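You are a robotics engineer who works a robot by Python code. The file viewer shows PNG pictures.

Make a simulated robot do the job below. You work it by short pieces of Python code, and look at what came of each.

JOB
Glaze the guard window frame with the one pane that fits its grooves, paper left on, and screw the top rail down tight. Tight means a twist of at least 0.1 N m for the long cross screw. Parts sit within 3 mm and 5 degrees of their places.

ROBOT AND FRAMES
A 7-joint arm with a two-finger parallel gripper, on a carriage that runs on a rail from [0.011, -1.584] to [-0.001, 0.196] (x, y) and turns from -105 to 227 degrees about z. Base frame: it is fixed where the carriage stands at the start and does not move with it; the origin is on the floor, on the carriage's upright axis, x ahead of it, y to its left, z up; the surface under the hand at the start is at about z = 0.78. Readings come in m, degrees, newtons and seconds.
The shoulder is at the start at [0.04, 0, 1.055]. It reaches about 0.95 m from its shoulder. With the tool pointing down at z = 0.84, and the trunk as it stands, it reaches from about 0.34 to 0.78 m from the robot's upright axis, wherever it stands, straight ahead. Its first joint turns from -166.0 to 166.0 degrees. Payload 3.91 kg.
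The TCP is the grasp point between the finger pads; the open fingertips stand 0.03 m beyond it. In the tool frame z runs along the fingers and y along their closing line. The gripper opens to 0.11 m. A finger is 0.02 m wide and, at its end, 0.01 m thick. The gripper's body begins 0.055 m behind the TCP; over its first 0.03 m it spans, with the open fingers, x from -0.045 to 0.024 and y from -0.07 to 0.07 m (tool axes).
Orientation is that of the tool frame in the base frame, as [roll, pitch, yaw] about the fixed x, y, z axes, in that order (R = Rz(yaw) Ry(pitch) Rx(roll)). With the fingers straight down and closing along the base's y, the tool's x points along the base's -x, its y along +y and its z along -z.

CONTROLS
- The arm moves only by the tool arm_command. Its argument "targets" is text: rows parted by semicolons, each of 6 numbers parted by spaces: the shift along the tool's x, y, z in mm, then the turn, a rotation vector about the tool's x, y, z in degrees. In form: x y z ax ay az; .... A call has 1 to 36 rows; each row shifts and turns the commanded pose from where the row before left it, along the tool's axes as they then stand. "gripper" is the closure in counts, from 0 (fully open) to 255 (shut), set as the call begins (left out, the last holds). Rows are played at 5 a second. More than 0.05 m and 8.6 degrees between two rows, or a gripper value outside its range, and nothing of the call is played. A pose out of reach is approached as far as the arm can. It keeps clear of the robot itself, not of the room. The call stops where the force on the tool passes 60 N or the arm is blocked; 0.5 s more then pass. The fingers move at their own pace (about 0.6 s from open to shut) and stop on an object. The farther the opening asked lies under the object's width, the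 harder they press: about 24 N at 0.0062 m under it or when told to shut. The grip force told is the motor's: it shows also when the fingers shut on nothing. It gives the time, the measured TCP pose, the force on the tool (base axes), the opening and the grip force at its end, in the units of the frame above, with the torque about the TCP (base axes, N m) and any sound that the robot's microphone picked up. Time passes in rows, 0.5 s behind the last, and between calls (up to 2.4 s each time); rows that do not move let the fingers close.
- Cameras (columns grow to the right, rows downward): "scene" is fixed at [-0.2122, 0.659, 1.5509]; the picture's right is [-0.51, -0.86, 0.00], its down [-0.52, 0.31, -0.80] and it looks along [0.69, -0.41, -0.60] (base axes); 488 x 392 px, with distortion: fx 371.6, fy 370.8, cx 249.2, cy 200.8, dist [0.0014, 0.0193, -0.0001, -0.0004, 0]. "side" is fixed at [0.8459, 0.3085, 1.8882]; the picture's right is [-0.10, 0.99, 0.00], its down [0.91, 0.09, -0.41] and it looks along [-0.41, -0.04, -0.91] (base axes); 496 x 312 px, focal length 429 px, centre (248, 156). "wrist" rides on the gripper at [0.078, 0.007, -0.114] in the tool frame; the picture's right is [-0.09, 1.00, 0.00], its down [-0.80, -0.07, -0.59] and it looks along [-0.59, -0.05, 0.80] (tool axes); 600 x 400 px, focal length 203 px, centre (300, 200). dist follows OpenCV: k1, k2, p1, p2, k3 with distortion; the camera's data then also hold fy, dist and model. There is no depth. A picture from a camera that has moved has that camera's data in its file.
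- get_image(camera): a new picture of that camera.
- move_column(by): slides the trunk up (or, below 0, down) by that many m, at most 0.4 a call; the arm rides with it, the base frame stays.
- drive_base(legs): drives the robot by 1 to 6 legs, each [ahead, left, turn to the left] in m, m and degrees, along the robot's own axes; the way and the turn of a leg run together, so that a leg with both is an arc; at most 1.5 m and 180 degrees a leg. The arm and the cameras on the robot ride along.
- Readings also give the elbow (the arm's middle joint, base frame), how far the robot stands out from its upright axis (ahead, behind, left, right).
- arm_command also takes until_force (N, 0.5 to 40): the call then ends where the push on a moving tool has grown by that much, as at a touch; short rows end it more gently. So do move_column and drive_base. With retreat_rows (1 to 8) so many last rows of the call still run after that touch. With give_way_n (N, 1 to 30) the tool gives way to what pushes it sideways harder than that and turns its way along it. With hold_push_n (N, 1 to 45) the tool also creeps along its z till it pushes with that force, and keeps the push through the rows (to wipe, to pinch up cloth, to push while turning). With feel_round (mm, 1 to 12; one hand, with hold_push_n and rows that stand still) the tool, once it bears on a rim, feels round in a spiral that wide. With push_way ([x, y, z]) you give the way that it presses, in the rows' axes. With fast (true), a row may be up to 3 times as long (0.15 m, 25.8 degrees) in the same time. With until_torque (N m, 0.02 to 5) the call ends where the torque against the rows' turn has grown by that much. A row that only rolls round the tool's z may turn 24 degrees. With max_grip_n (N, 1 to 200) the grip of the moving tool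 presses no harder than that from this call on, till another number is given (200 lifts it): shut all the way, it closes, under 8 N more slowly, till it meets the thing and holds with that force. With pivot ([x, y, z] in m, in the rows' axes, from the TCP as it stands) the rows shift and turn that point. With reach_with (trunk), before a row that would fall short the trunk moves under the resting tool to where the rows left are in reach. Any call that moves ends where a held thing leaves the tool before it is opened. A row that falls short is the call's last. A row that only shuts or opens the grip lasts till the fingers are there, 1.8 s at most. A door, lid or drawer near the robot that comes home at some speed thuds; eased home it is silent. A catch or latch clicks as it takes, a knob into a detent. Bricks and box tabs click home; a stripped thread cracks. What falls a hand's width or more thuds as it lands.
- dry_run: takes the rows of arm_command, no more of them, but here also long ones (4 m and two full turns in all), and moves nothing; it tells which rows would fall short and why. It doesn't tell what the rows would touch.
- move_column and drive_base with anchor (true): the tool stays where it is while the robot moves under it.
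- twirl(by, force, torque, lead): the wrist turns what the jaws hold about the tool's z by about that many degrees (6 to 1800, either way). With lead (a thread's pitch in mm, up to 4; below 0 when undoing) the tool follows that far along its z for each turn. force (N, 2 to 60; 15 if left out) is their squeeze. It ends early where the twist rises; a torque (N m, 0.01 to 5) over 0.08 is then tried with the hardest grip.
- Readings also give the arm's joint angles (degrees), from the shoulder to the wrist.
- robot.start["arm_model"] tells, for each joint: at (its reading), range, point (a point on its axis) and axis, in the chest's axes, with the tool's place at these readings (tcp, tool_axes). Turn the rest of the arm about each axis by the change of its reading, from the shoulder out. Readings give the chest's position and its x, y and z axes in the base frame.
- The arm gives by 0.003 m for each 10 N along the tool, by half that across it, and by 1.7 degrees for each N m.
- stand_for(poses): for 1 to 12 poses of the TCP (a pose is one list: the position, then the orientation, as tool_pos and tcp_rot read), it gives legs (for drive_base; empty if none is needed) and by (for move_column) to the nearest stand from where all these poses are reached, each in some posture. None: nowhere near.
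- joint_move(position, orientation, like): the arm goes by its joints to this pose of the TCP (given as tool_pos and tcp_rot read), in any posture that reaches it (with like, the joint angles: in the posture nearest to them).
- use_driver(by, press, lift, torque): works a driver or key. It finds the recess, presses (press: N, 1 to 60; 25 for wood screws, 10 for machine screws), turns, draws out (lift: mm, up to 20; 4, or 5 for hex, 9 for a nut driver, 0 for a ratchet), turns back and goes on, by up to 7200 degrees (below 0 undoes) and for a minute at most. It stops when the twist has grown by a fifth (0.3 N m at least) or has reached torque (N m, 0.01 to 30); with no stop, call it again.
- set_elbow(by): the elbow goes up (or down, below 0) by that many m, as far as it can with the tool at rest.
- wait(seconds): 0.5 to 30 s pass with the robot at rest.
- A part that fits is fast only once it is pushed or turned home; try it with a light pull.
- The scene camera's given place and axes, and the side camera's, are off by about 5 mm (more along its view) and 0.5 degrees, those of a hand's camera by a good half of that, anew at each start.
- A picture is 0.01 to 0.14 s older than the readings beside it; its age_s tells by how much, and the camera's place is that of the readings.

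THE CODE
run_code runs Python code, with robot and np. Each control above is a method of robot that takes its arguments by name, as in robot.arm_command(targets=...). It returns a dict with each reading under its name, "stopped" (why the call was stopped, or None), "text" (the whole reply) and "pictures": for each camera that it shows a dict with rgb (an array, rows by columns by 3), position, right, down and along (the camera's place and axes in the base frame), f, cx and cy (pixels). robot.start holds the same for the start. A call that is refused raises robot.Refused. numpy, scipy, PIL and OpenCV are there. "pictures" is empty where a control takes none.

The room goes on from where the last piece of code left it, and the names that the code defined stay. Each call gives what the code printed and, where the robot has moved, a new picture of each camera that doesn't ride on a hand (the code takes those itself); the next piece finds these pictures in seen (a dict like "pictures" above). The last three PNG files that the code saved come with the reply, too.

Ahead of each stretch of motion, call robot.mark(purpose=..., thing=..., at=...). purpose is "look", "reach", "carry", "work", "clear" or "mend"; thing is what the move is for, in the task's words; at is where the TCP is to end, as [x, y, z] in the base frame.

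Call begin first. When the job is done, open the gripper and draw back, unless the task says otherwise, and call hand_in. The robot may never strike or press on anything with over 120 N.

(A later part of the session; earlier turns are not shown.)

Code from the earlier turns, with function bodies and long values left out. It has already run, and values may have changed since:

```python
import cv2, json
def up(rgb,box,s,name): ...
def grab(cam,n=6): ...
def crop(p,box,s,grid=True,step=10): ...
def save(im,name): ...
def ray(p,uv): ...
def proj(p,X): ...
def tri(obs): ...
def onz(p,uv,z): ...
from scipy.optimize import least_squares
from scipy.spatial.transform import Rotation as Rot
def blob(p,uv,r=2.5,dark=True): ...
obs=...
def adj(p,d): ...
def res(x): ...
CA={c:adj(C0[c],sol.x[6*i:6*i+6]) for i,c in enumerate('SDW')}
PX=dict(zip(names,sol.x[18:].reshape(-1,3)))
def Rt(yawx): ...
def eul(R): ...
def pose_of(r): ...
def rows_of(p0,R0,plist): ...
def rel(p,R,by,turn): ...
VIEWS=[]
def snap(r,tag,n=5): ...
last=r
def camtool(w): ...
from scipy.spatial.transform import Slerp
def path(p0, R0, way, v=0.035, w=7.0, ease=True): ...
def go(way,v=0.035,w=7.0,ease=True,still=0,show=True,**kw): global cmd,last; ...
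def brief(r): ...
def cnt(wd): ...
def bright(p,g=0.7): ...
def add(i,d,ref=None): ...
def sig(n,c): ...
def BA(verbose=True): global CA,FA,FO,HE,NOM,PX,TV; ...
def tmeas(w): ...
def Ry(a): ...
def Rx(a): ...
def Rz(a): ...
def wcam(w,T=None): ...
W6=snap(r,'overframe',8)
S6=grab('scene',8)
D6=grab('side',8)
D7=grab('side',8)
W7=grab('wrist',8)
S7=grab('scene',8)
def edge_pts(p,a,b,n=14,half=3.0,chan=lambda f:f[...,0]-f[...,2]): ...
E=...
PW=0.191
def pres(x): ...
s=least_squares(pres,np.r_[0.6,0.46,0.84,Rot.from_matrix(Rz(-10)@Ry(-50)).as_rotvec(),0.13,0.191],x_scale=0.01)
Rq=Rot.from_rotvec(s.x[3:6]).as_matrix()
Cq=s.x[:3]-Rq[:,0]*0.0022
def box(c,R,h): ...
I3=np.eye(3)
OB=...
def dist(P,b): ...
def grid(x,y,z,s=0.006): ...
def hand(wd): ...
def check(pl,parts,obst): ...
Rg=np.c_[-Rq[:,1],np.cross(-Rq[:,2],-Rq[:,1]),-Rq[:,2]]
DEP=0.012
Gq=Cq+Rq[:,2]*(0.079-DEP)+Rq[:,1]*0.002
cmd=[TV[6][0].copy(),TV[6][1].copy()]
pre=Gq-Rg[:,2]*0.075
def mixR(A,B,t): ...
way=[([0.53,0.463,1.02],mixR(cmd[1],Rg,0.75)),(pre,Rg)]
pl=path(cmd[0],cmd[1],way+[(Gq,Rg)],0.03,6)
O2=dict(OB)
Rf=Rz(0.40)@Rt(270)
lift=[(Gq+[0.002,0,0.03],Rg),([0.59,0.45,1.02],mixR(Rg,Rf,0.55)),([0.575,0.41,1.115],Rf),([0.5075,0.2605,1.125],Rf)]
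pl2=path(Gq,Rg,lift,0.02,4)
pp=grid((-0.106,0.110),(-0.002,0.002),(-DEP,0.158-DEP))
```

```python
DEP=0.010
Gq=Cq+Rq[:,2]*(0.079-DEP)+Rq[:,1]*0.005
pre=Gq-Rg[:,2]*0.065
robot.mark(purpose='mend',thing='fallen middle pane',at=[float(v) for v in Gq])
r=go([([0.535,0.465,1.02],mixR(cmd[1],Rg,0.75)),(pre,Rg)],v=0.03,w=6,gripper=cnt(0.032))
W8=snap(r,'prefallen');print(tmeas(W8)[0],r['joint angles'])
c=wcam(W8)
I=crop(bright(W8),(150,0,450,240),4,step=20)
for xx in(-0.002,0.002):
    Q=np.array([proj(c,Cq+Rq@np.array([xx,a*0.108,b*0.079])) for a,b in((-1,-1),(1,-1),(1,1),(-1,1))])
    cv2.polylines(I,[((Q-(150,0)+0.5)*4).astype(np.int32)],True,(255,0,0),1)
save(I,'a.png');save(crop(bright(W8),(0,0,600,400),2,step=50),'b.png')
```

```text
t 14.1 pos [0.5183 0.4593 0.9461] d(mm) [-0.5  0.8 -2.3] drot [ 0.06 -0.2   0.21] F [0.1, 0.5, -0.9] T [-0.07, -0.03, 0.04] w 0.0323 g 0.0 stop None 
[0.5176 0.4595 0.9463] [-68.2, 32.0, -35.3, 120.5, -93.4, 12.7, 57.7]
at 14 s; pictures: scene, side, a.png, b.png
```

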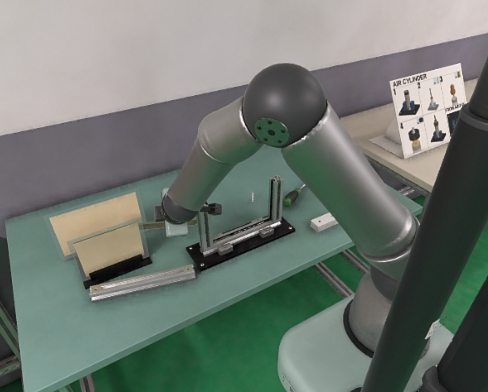

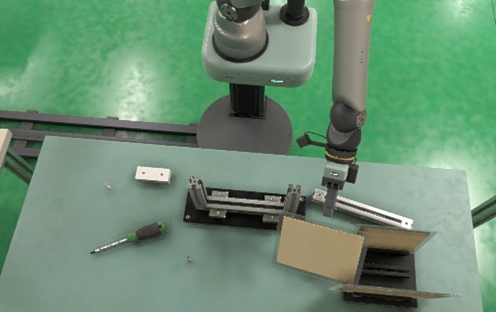

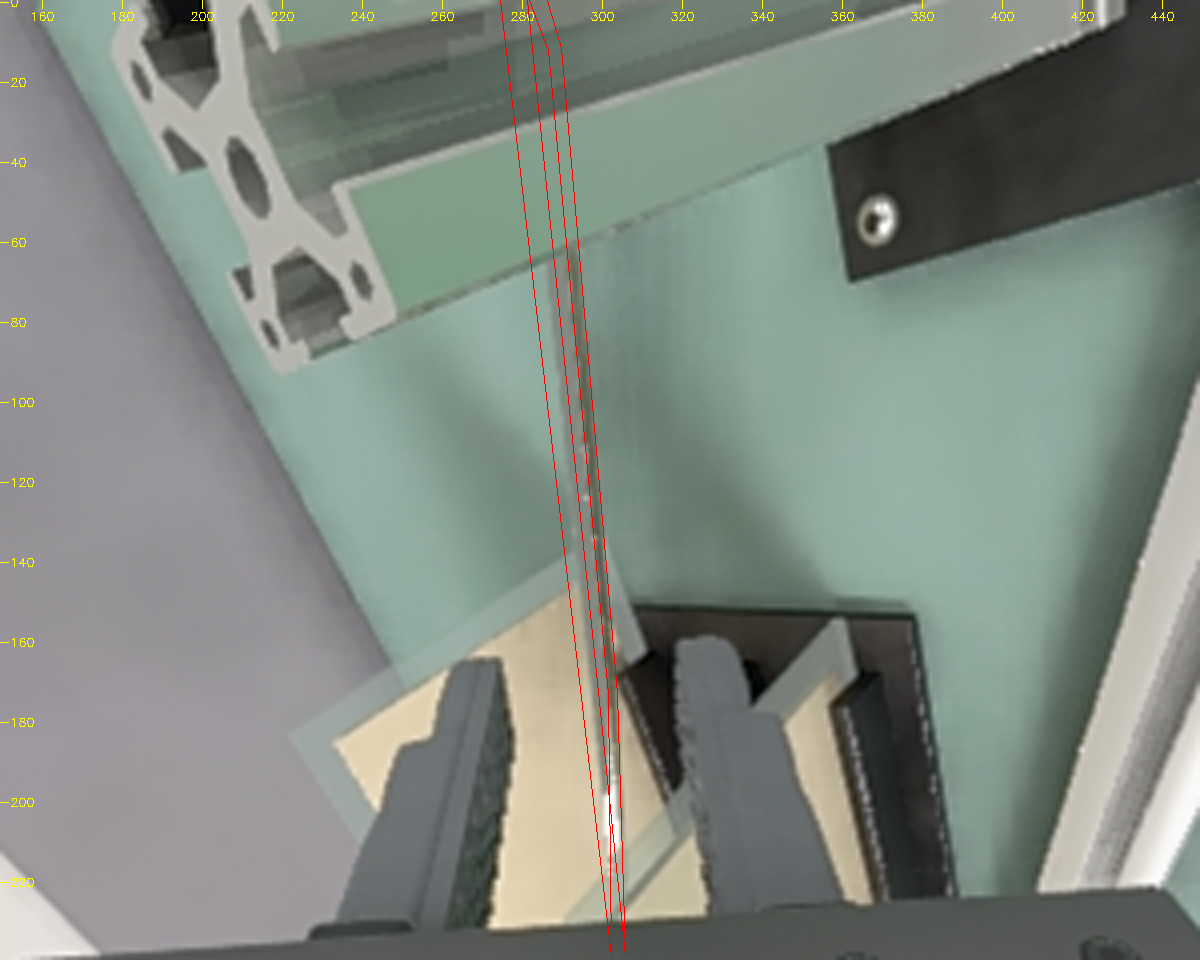

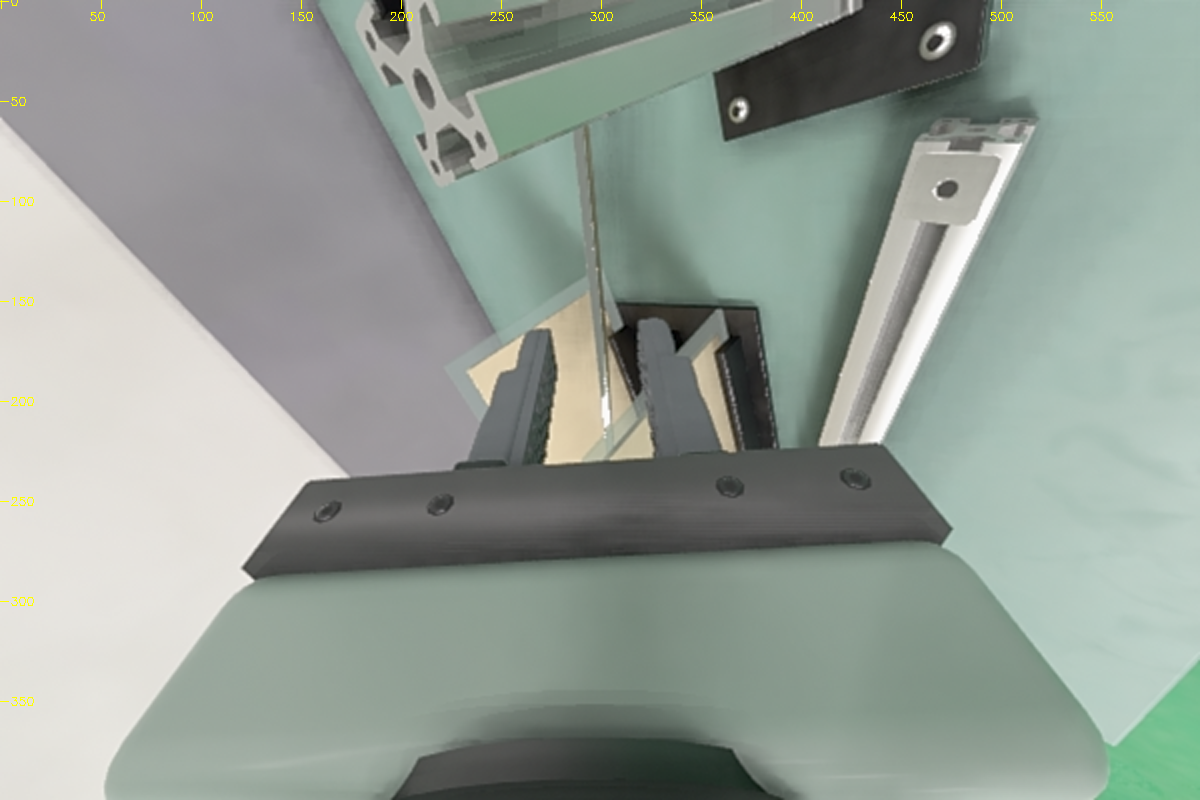

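```python
iv=len(VIEWS)-1;print(iv)
add(iv,dict(postL=(211.5,44)),11);add(iv,dict(Lmm=(184.8,19.5),Lmp=(239.6,69.5),Lpp=(216.7,82.7)),5)
add(iv,dict(r1=(472.6,94)),8);add(iv,dict(b3=(468.3,19.5),b4=(369,54.5)))
for n in('Lmm','Lmp','Lpp','Lpm'): print(n,proj(wcam(W8),PX[n]),obs[n].get(iv))
save(crop(bright(W8),(265,55,335,215),8),'a.png')
save(crop(bright(W8),(430,45,530,125),10),'b.png')
```

```text
7
Lmm [204.0839 -12.8316] (187.29, 18.04)
Lmp [240.1627  68.9372] (239.78, 69.65)
Lpp [217.9092  82.6379] (218.74, 81.02)
Lpm [185.9535  19.365 ] None
at 14 s; pictures: a.png, b.png
```

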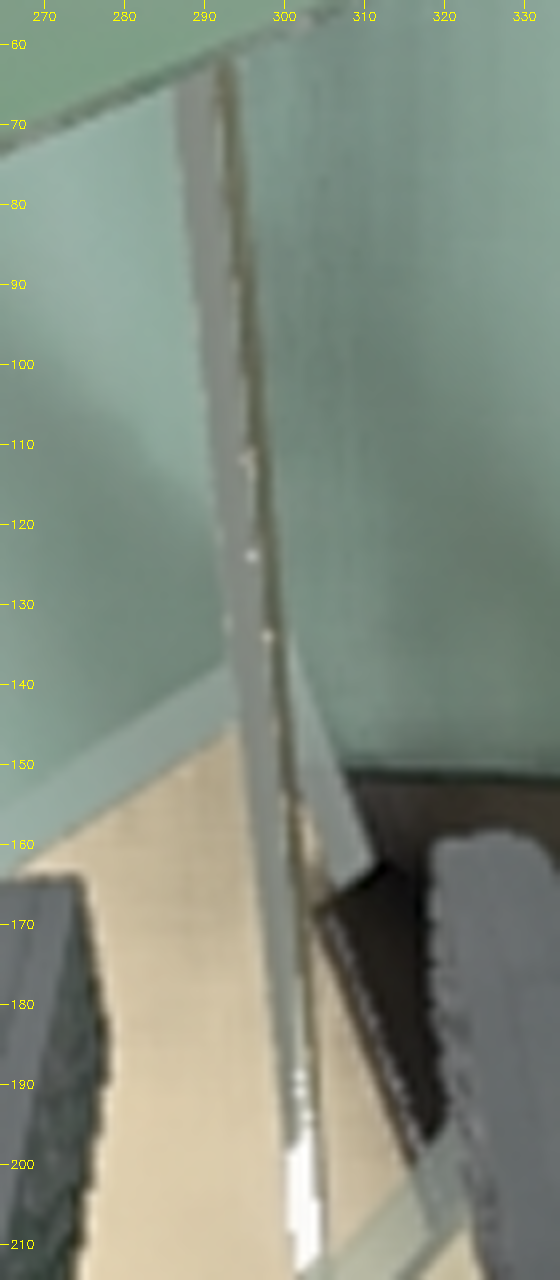

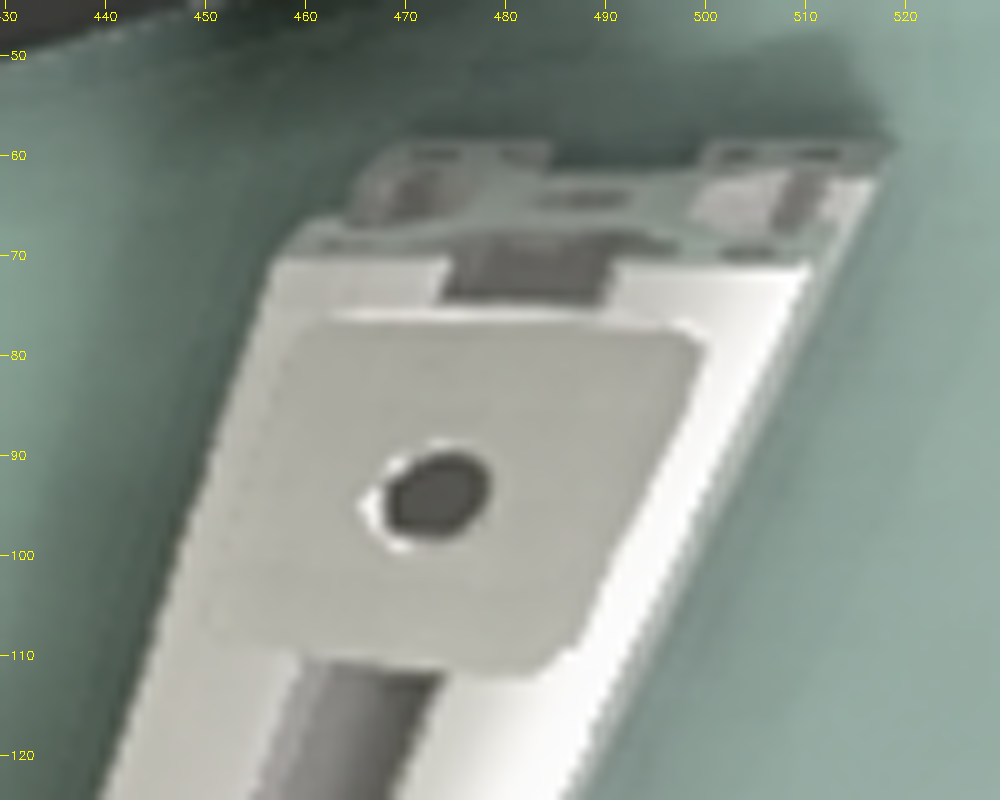

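```python
obs['Lmm'].pop(iv);add(iv,dict(Lpm=(184.8,19.5),Lpp=(216.7,82.7),Lmp=(239.6,69.5),postL=(211.5,44),r1=(473.2,94.2)))
def sig(n,c):
    k=2.0 if c==7 else 1
    if n[:2] in('p1','p2','p3','q2') or n in('tip','s1b','s2b'): return 0.8
    if n[0] in 'sb': return 0.5*k
    return 0.25*k
BA(['postR','postL','r1','r2','Lpm','b3','b4'])
E2=[(-0.079*0+0.079,0.002,np.array([(286.2,66),(289.6,100),(292.9,135),(297.3,172),(300,196)])),
    (-0.067,-0.0022,np.array([(294.3,64),(297.8,100),(300.8,135)]))]
def pres2(x):
    r=list(pres(x)*0.5);R=Rot.from_rotvec(x[3:6]).as_matrix();c=x[:3]-R[:,0]*0.0022
    for zz,xx,Q in E2:
        A,B=[proj(CA[iv],c+R@np.array([xx,sy*0.09,zz])) for sy in(-0.6,1)]
        d=(B-A)/np.linalg.norm(B-A);r+=list(2*(Q-A)@np.array([-d[1],d[0]]))
    return np.array(r)
s2=least_squares(pres2,s.x,x_scale=0.01);print(s2.x,s2.fun[-8:],np.sqrt(np.mean(s2.fun**2)))
Rq2=Rot.from_rotvec(s2.x[3:6]).as_matrix();Cq2=s2.x[:3]-Rq2[:,0]*0.0022
print((Cq2-Cq)@Rq*1000,Rot.from_matrix(Rq.T@Rq2).as_rotvec(degrees=True))
```

```text
cost 32.310592246425855 n 326 HE [-0.1742  1.4144  0.6748] [-0.1725 -0.1895  0.0307] sd [0.3876 0.3112 0.671 ] a 0.009517868888985587 0.0011394095513201467
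0 start [0.4532 0.0045 1.1146] [ 0.  -0.3 -0. ] [-0.09  0.    0.  ]
1 drive [0.4509 0.201  1.1146] [-0.   0.1  0.4] [ 0.03  0.   -0.  ]
2 pass [0.5146 0.362  1.0607] [-0.3  0.9 -0.2] [ 0.05  0.07 -0.02]
3 overpane [0.6256 0.6157 0.9962] [0.1 0.1 0. ] [ 0.01 -0.01 -0.01]
4 atpane [0.6268 0.6098 0.9359] [-0.  0. -0.] [-0.  0.  0.]
5 panegrip [0.6272 0.61   0.936 ] [-0. -0. -0.] [ 0.  0. -0.]
6 overframe [0.6074 0.4879 1.1009] [ 0.1 -0.6  0.2] [-0.01  0.01  0.05]
7 prefallen [0.5179 0.4595 0.946 ] [ 0.2  0.  -0.2] [ 0.03 -0.03  0.  ]
postR [0.5082 0.1434 0.9625] sd [0.7 0.4 0.9] max res (0.2, 'S')
postL [0.5067 0.3738 0.9619] sd [0.4 0.4 0.7] max res (0.1, 'S')
r1 [0.4572 0.4514 0.809 ] sd [0.5 0.5 1. ] max res (0.1, 'S')
r2 [0.5118 0.6758 0.8084] sd [0.6 0.8 1.2] max res (0.2, '6')
b3 [0.4681 0.4063 0.7917] sd [0.6 0.6 1.2] max res (0.4, '7')
b4 [0.5444 0.4073 0.7916] sd [0.9 0.8 1.4] max res (0.5, 'S')
Lpm [0.5179 0.3626 0.962 ] sd [0.5 0.4 0.7] max res (0.1, '1')
[ 0.6128  0.4474  0.8523  0.0541 -0.7925 -0.2582  0.1329  0.1926] [-0.5527 -0.0517  0.8618  0.015  -0.228   0.5213 -0.3089 -0.3135] 0.14394309284301343
[-1.182  -0.0611 -0.8201] [-0.037  -0.866  -0.0453]
at 14 s; pictures: none, as the robot has not moved
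```

```python
Rq,Cq=Rq2,Cq2
Rg=np.c_[-Rq[:,1],np.cross(-Rq[:,2],-Rq[:,1]),-Rq[:,2]]
Gq=Cq+Rq[:,2]*(0.079-DEP)+Rq[:,1]*0.005
cmd=[TV[iv][0].copy(),TV[iv][1].copy()]
r=go([(Gq-Rg[:,2]*0.04,Rg),(Gq,Rg)],v=0.012,gripper=cnt(0.02),until_force=6)
W9=snap(r,'atfallen');print(tmeas(W9)[0],r['joint angles'])
if not r['stopped']:
    r=go([(Gq,Rg)],still=2,gripper=255)
    W10=snap(r,'regrip');print(tmeas(W10)[0])
    save(np.hstack([crop(bright(W9),(240,0,360,240),5,step=20),crop(bright(W10),(240,0,360,240),5,step=20)]),'a.png')
```

```text
t 17.1 pos [0.5647 0.4557 0.9014] d(mm) [ 1.4 -0.4  1.4] drot [ 0.03  0.17 -0.18] F [0.3, 1.0, -0.5] T [-0.01, 0.03, -0.03] w 0.02 g 0.1 stop None 
[0.5647 0.4563 0.901 ] [-58.8, 40.3, -29.3, 113.9, -109.3, 12.7, 73.2]
t 18.1 pos [0.5648 0.4556 0.9013] d(mm) [ 1.5 -0.5  1.3] drot [ 0.03  0.17 -0.08] F [-0.4, 0.1, -1.0] T [0.01, 0.03, 0.02] w 0.0037 g 24.3 stop None 
[0.5648 0.4561 0.9009]
at 18 s; pictures: scene, side, a.png
```

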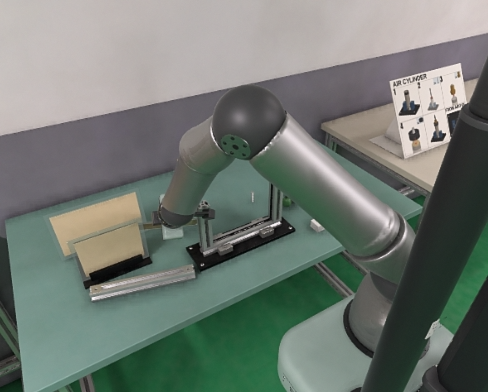

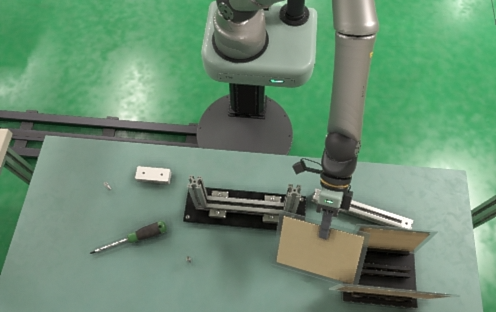

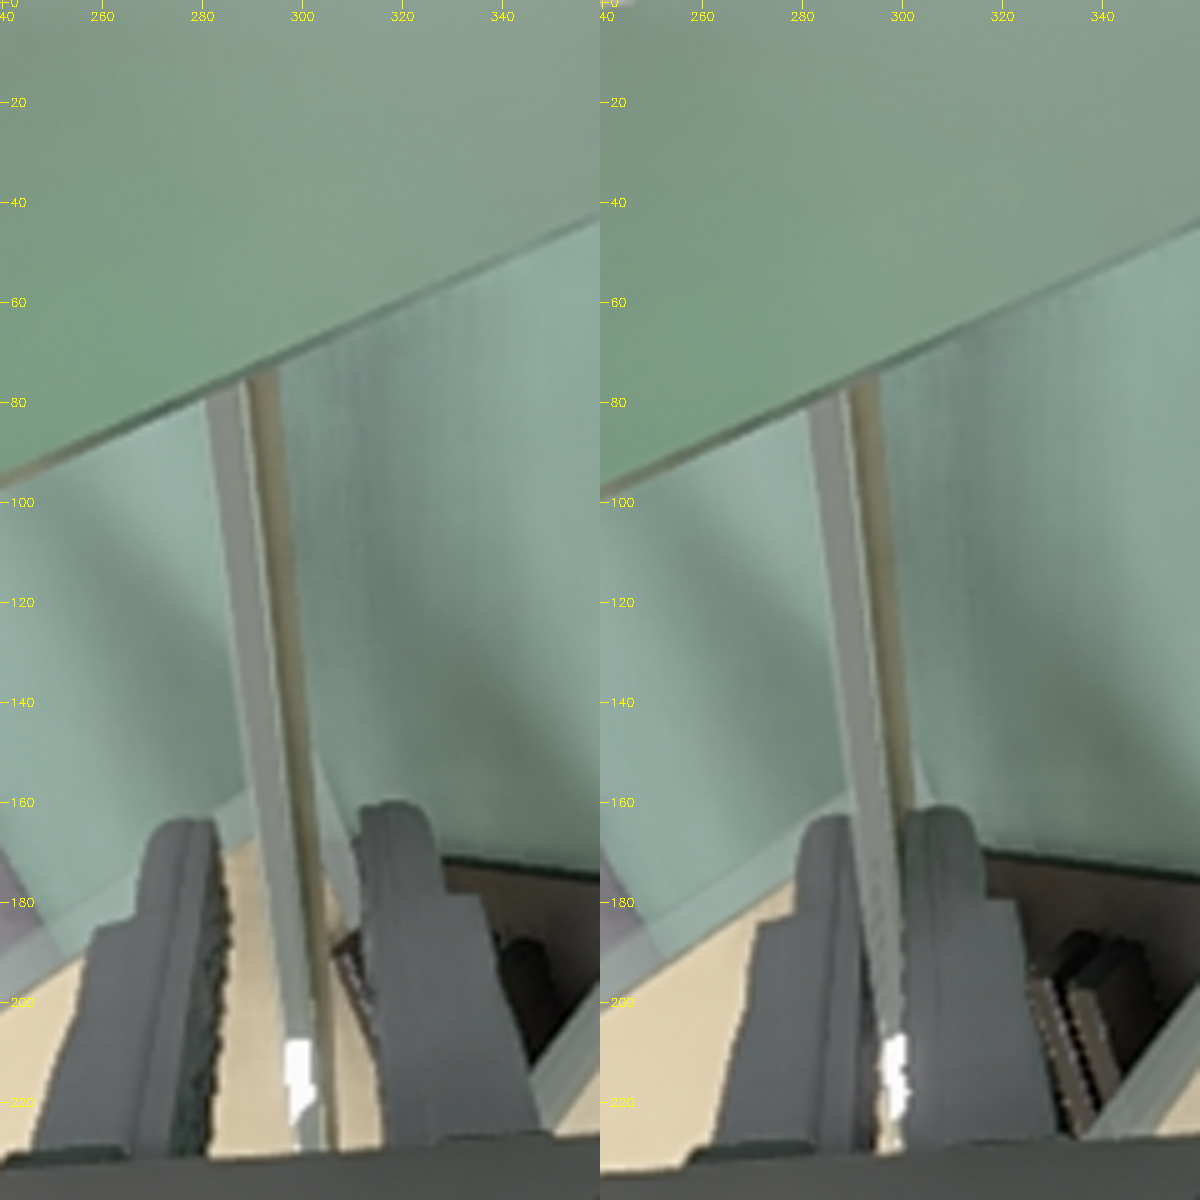

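```python
cmd=list(tmeas(W10))
T10=tmeas(W10)
D10=grab('side',8)
r=go([(cmd[0]+[0,0,0.035],cmd[1])],v=0.01,still=3)
W11=snap(r,'lift');D11=grab('side',8);S11=grab('scene',8);print(tmeas(W11)[0],r['text'])
save(np.hstack([crop(bright(W10),(240,0,360,240),5,step=20),crop(bright(W11),(240,0,360,240),5,step=20)]),'a.png')
save(np.hstack([crop(bright(D10),(265,190,385,300),6,step=20),crop(bright(D11),(265,190,385,300),6,step=20)]),'b.png')
```

```text
t 19.8 pos [0.5656 0.4557 0.9343] d(mm) [ 0.8 -0.4 -1.6] drot [ 0.02  0.23 -0.11] F [0.4, -0.4, -1.2] T [0.0, 0.06, -0.02] w 0.0037 g 23.9 stop None 
[0.5652 0.4555 0.9344] time: 19.8
tool_pos: [0.5656, 0.4557, 0.9343]
tcp_rot: [-135.6, 8.3, -102.4]
ft_force: [0.4, -0.4, -1.2]
mean force: [0.1, -0.15, -1.62]
ft_torque: [0.0, 0.06, -0.02]
width: 0.0037
grasp_force: 23.9
joint angles: [-64.3, 37.9, -36.7, 113.8, -91.2, 8.4, 55.1]
elbow: [0.1674, 0.418, 1.3361]
joints allow a turn about the tool's z of: [360.0, -300.0]
trunk travel left (down, up): [-0.5, 0.09]
robot x, y, heading: [-0.0035, 0.2023, 0.2]
stands out: [0.599, 0.209, 0.325, 1.992]
chest position: [-0.0013, 0.1961, 1.0556]
chest axes: [[1.0, 0.0015, -0.0001], [-0.0015, 1.0, 0.0], [0.0001, 0.0, 1.0]]
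at 20 s; pictures: scene, side, a.png, b.png
```

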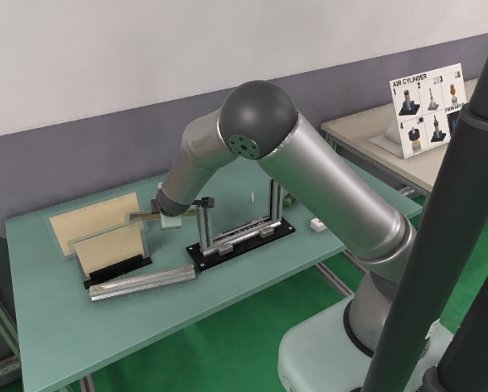

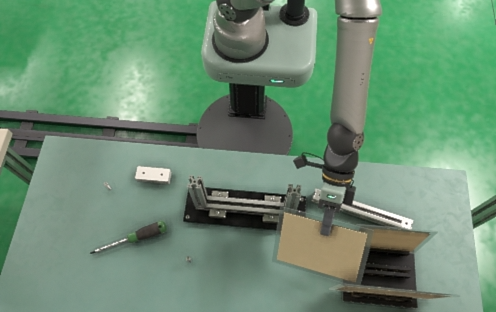

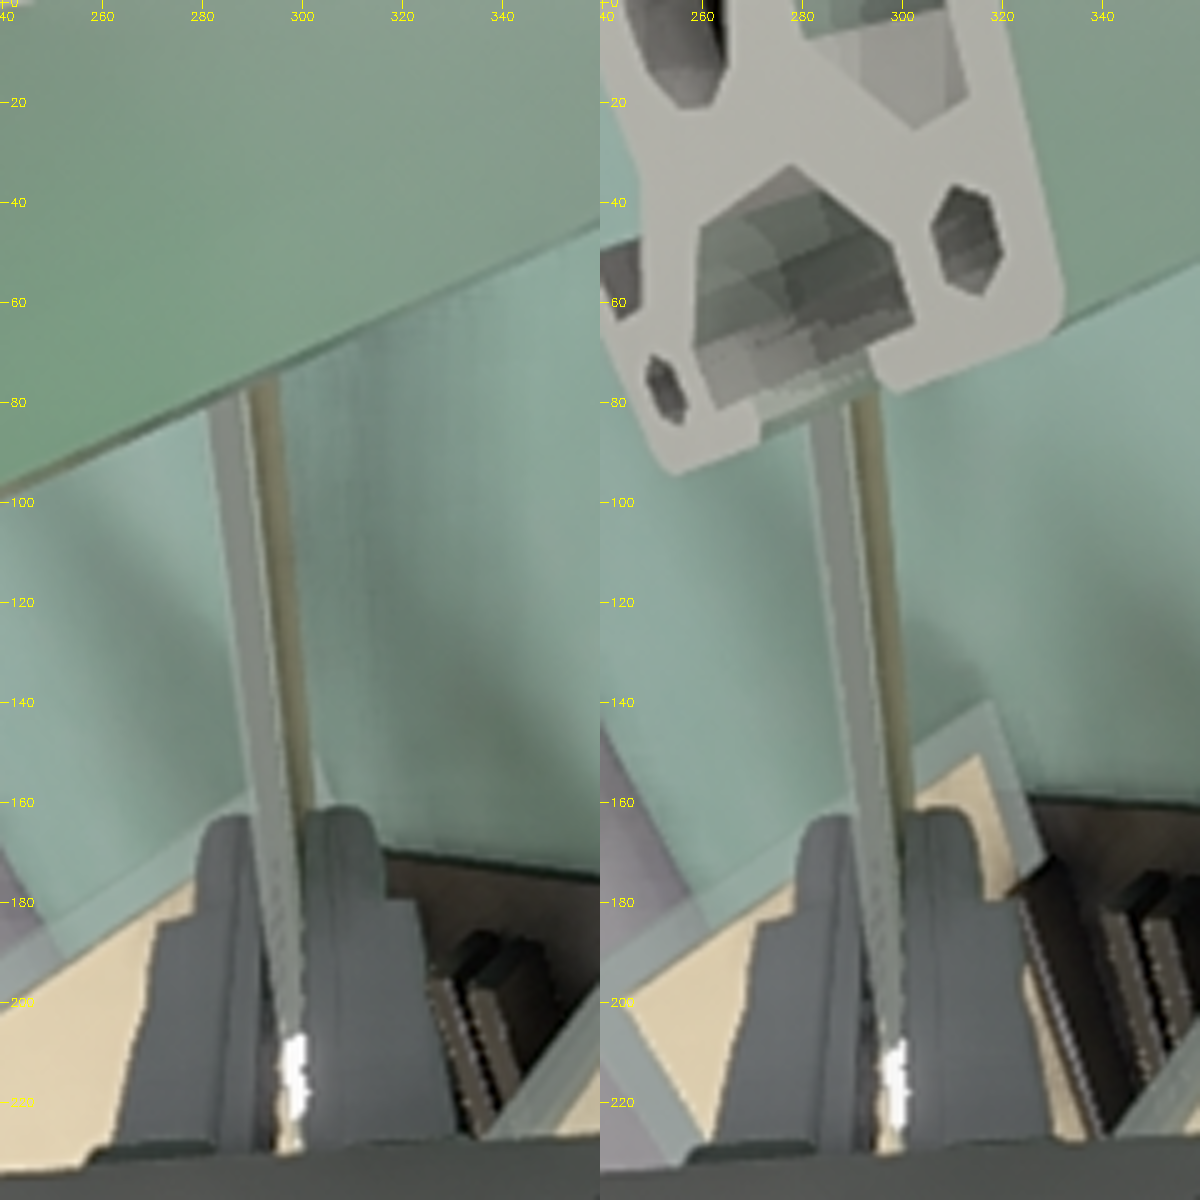

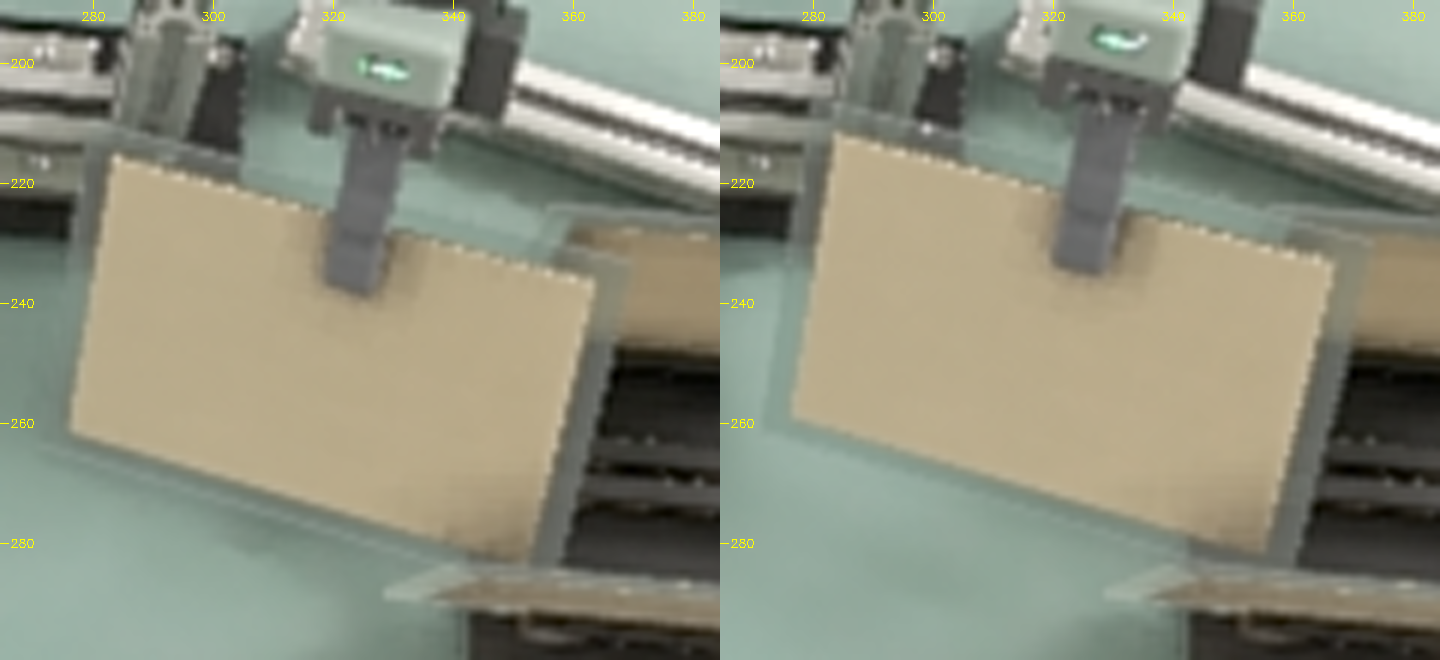

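```python
cmd=list(tmeas(W11))
FC=(PX['postR']+PX['postL'])/2
d=PX['postL']-PX['postR'];yawF=np.degrees(np.arctan2(-d[0],d[1]));print(FC,yawF)
Rf=Rz(yawF)@Rt(270)
lift=[([0.588,0.45,1.02],mixR(cmd[1],Rf,0.55)),([0.572,0.41,1.112],Rf),([FC[0],FC[1]+0.005,1.122],Rf)]
pl2=path(cmd[0],cmd[1],lift,0.02,4)
pp=grid((-0.103,0.113),(-0.002,0.002),(-DEP,0.158-DEP))
check(pl2,dict(hand(0.004),pane=pp),OB);dr=robot.dry_run(targets=rows_of(cmd[0],cmd[1],pl2))['text'];print(len(pl2),dr)
if 'every row' in dr:
    robot.mark(purpose='carry',thing='middle pane',at=[float(FC[0]),float(FC[1]+0.005),0.96])
    r=go(lift,v=0.02,w=4,still=2)
    W12=snap(r,'overframe2',8);print(tmeas(W12)[0],r['text'])
    S12=grab('scene',8);D12=grab('side',8)
    save(crop(bright(W12),(240,0,360,240),5,step=20),'a.png')
    save(crop(bright(S12),(170,90,310,260),7),'b.png')
    save(crop(bright(D12),(170,130,330,240),8),'c.png')
```

```text
[0.5074 0.2586 0.9622] 0.3701954728867299
fing {'postL': 61, 'postR': 161, 'pane1': 50, 'pane3': 87, 'rack': 115, 'rail': 135, 'table': 124}
body {'postL': 47, 'postR': 229, 'pane1': 49, 'pane3': 139, 'rack': 144, 'rail': 118, 'table': 149}
cam {'postL': 31, 'postR': 198, 'pane1': 166, 'pane3': 242, 'rack': 249, 'rail': 175, 'table': 197}
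pane {'postL': 11, 'postR': 11, 'pane1': 8, 'pane3': 0, 'rack': 30, 'rail': 149, 'table': 36}
22 every row is in reach
t 24.7 pos [0.5075 0.2637 1.1225] d(mm) [0.1 0.1 0.5] drot [-0.2  -0.5  -0.27] F [0.0, -0.8, -1.0] T [0.04, 0.03, 0.0] w 0.0037 g 23.8 stop None 
[0.5074 0.2642 1.1229] time: 24.7
tool_pos: [0.5075, 0.2637, 1.1225]
tcp_rot: [-179.5, -0.2, -89.9]
ft_force: [0.0, -0.8, -1.0]
mean force: [-0.06, 0.14, -1.32]
ft_torque: [0.04, 0.03, 0.0]
width: 0.0037
grasp_force: 23.8
joint angles: [11.3, 13.7, 23.1, 97.4, -6.1, 69.5, -76.7]
elbow: [0.1638, 0.1876, 1.4159]
joints allow a turn about the tool's z of: [260.0, -100.0]
trunk travel left (down, up): [-0.5, 0.09]
robot x, y, heading: [-0.0035, 0.2023, 0.2]
stands out: [0.565, 0.209, 0.259, 1.992]
chest position: [-0.0013, 0.1961, 1.0556]
chest axes: [[1.0, 0.0016, -0.0001], [-0.0016, 1.0, 0.0], [0.0001, 0.0, 1.0]]
at 25 s; pictures: scene, side, a.png, b.png, c.png
```

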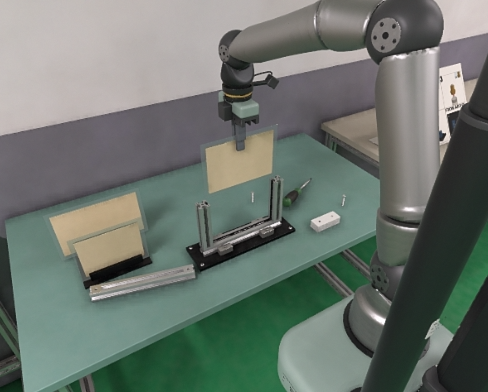

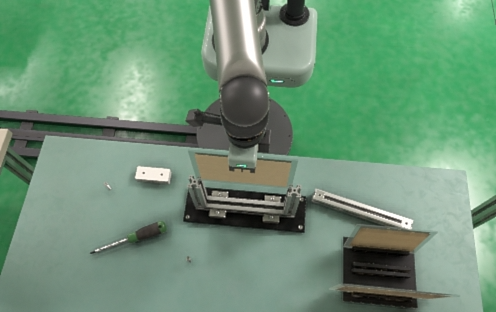

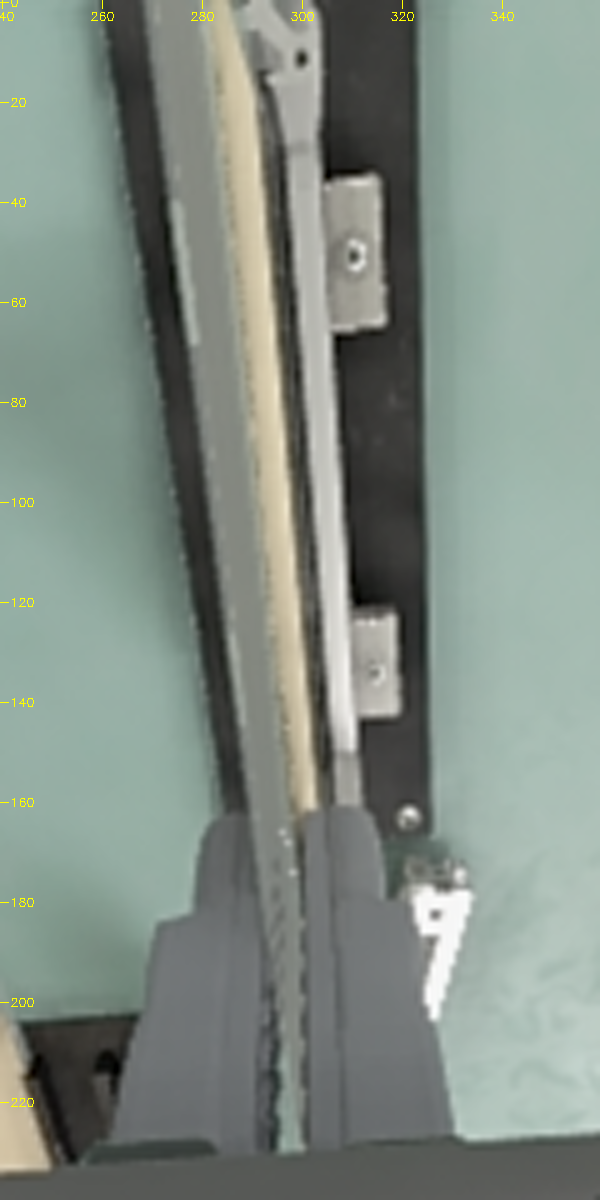

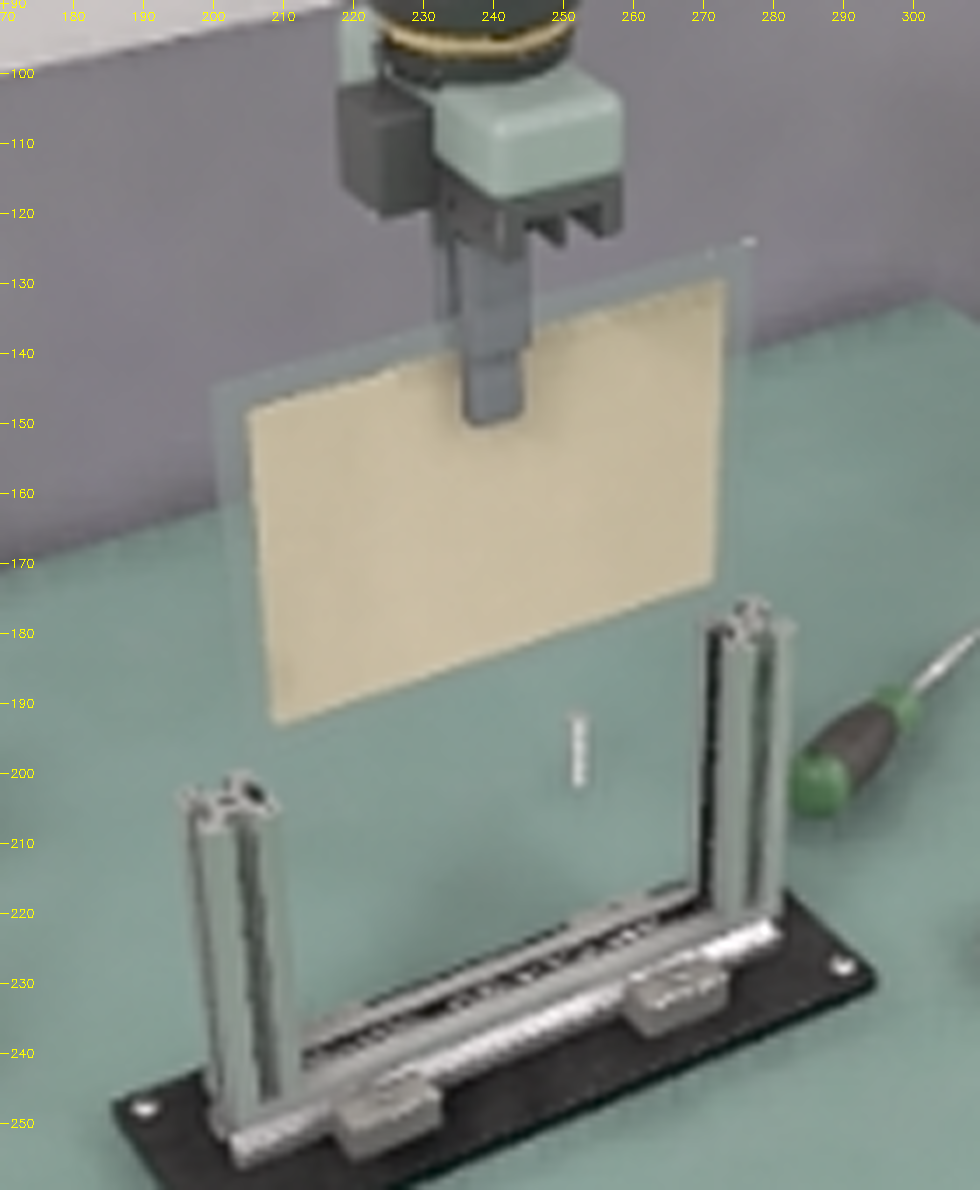

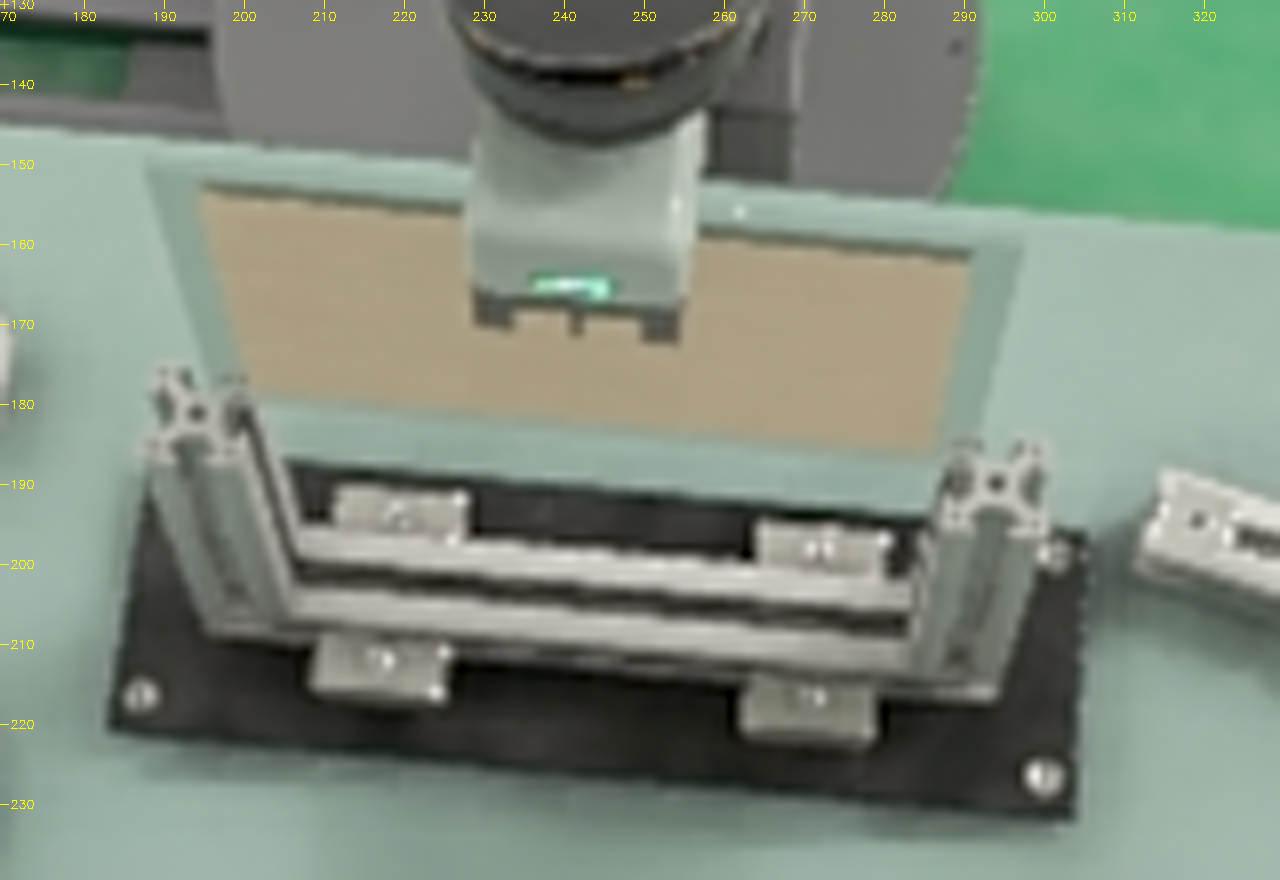

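```python
i12=len(VIEWS)-1
add(i12,dict(Rmp=(299.6,11.2),c1=(310.2,50.7),c3=(314.7,134.3),r1=(326.4,182.6)),2);add(i12,dict(b3=(321.2,162.9)))
add(i12-1,dict(Lmp=(313,47.5),Lpp=(252.7,77.3)))
def sig(n,c):
    k=2.0 if c==7 else (6 if c==i12-1 else 1)
    if n[:2] in('p1','p2','p3','q2') or n in('tip','s1b','s2b'): return 0.8
    if n[0] in 'sb': return 0.5*k
    return 0.25*k
BA(['postR','postL','r1','r2','Rmp','c1','c3','b3'])
EP=[('S',-1,'top',edge_pts(S12,(208,147.4),(232,140.8),8,2.5)),('S',-1,'top',edge_pts(S12,(248,136.2),(270,130),8,2.5)),('S',-1,'bot',edge_pts(S12,(211,192.6),(268,173.6),14,2.5)),
('S',-1,'right',edge_pts(S12,(205.2,151),(208.1,190),10,2.5)),('S',-1,'left',edge_pts(S12,(273.2,132),(271.5,169),10,2.5)),
('D',1,'top',edge_pts(D12,(198,153.5),(224,155.7),8,2)),('D',1,'top',edge_pts(D12,(260,159),(288,161.6),8,2)),('D',1,'bot',edge_pts(D12,(205,179),(282,186),14,2.5)),
('D',1,'left',edge_pts(D12,(195,156),(200,175),8,2.5)),('D',1,'right',edge_pts(D12,(290.3,165),(286.6,183),8,2.5)),
(i12,-1,'bot',edge_pts(W12,(291.7,30),(302.5,155),12,2.0)),]
cor={'top':[(-1,1),(1,1)],'bot':[(-1,-1),(1,-1)],'left':[(-1,-1),(-1,1)],'right':[(1,-1),(1,1)]}
gl=lambda f:f.mean(2)
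Etop=edge_pts(W12,(269.5,5),(274.5,38),5,2.5,gl)
Etop=np.r_[Etop,edge_pts(W12,(278.5,75),(283,112),5,2.0,gl)]
def pres3(x,wS=1):
    R=Rot.from_rotvec(x[3:6]).as_matrix();c=x[:3];h=x[6];w=x[7];r=[(w-0.192)/0.002,(h-0.134)/0.002]
    for cam,side,e,Q in EP:
        A,B=[proj(CA[cam],c+R@np.array([side*0.0021,sy*w/2,sz*h/2])) for sy,sz in cor[e]]
        d=(B-A)/np.linalg.norm(B-A);r+=list((Q-A)@np.array([-d[1],d[0]])/(0.3*np.sqrt(len(Q))))
    A,B=[proj(CA[i12],c+R@np.array([0.002,sy,h/2+0.012])) for sy in(-0.08,0.05)]
    d=(B-A)/np.linalg.norm(B-A);r+=list((Etop-A)@np.array([-d[1],d[0]])/0.8)
    p,Rt_=TV[i12]
    r.append((p-c)@R[:,0]/0.0004)
    return np.array(r)
s3=least_squares(pres3,np.r_[0.508,0.2586,1.053,0,0,0,0.134,0.192],x_scale=0.01)
cov=np.linalg.inv(s3.jac.T@s3.jac);print(s3.x,np.degrees(s3.x[3:6]),s3.cost,np.sqrt(np.diag(cov))*1000)
Cp=s3.x[:3];Rpn=Rot.from_rotvec(s3.x[3:6]).as_matrix()
p,R=TV[i12];print('tool',p,Rot.from_matrix(R@Rt(270).T).as_rotvec(degrees=True));print('pane in tool',R.T@(Cp-p))
for sy in(-1,1): print(Cp+Rpn@np.array([0,sy*0.108,-s3.x[6]/2-0.012]))
print(np.round(s3.fun,1))
save(crop(bright(W12),(255,0,325,60),16),'a.png')
```

```text
cost 34.514698916592494 n 364 HE [-0.0316  1.1624  0.8661] [-0.2171 -0.2016  0.0235] sd [0.3285 0.2812 0.5586] a 0.009512955977169994 0.0010966067453628263
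0 start [0.4531 0.0045 1.1145] [ 0.1 -0.2 -0.1] [-0.09  0.01 -0.01]
1 drive [0.4509 0.201  1.1146] [0.  0.2 0.3] [ 0.02  0.   -0.01]
2 pass [0.5147 0.3621 1.0607] [-0.2  1.  -0.1] [ 0.05  0.05 -0.02]
3 overpane [0.6257 0.6157 0.9962] [0.1 0.1 0. ] [ 0.02 -0.   -0.01]
4 atpane [0.6269 0.6097 0.9358] [-0.  0.  0.] [-0.  0. -0.]
5 panegrip [0.6273 0.6099 0.936 ] [-0.  0.  0.] [0. 0. 0.]
6 overframe [0.6075 0.4879 1.1009] [ 0.1 -0.5  0.2] [-0.01 -0.    0.04]
7 prefallen [0.518  0.4595 0.946 ] [ 0.2  0.2 -0.3] [ 0.03 -0.04 -0.  ]
8 atfallen [0.5648 0.4561 0.901 ] [-0. -0. -0.] [-0.  0.  0.]
9 regrip [0.5648 0.456  0.9009] [-0.  0.  0.] [-0.  0. -0.]
10 lift [0.5653 0.4551 0.9345] [ 0.  -0.3  0. ] [0.   0.   0.01]
11 overframe2 [0.5072 0.2638 1.123 ] [-0.3 -0.3  0.1] [-0.03  0.06  0.04]
postR [0.5083 0.1436 0.9623] sd [0.6 0.4 0.8] max res (0.2, 'S')
postL [0.5068 0.374  0.9619] sd [0.4 0.4 0.6] max res (0.2, '7')
r1 [0.4574 0.4515 0.809 ] sd [0.5 0.5 0.9] max res (0.2, '7')
r2 [0.5118 0.6758 0.8087] sd [0.6 0.7 1.1] max res (0.2, '6')
b3 [0.4683 0.4065 0.7917] sd [0.6 0.5 1.1] max res (0.4, '7')
c3 [0.4825 0.3285 0.8142] sd [0.5 0.5 1.1] max res (0.2, '2')
Rmp [0.4972 0.1551 0.9621] sd [0.5 0.4 0.9] max res (0.1, '1')
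c1 [0.4836 0.1883 0.8145] sd [0.6 0.5 1.4] max res (0.1, '11')
[ 0.5072  0.2583  1.0554 -0.0032 -0.007   0.0043  0.1333  0.1917] [-0.1817 -0.4029  0.2466] 4.91111196931696 [0.2029 0.3752 0.4985 6.1587 2.2359 2.8662 0.9132 0.6989]
tool [0.5072 0.2638 1.123 ] [-0.2283 -0.4445  0.1907]
pane in tool [0.0052 0.0005 0.0677]
[0.5082 0.1501 0.977 ]
[0.5073 0.3661 0.9763]
[-0.2 -0.3 -0.3 -0.3 -0.3 -0.3 -0.4 -0.2 -0.1 -0.3 -0.3 -0.3 -0.3 -0.3 -0.3 -0.3 -0.3 -0.4  0.2  0.1  0.2  0.2  0.1  0.1  0.2  0.1  0.1  0.2  0.1
  0.1  0.1  0.1 -0.4 -0.3 -0.4 -0.4 -0.4 -0.4 -0.4 -0.4 -0.3 -0.4 -0.2 -0.3 -0.3 -0.1 -0.2 -0.3 -0.2 -0.2 -0.1 -0.1 -0.4 -0.4 -0.6 -0.4 -0.4 -0.5
 -0.3 -0.4 -0.3 -0.3 -0.4 -0.5 -0.3 -0.4 -0.6 -0.3  0.   0.1  0.1  0.2  0.2  0.   0.2  0.1  0.2  0.   0.2  0.2  0.2  0.2 -0.2 -0.1 -0.2 -0.  -0.1
 -0.2 -0.3 -0.1 -0.4 -0.3 -0.4 -0.5 -0.3 -0.4 -0.2 -0.4 -0.1 -0.1 -0.1 -0.2 -0.1 -0.2 -0.2 -0.1 -0.1 -0.2 -0.2 -0.1  0.  -0.  -0.1  0.  -0.   0.1
 -0.1  0.1  0.2  0.2  1.1]
at 25 s; pictures: a.png
```

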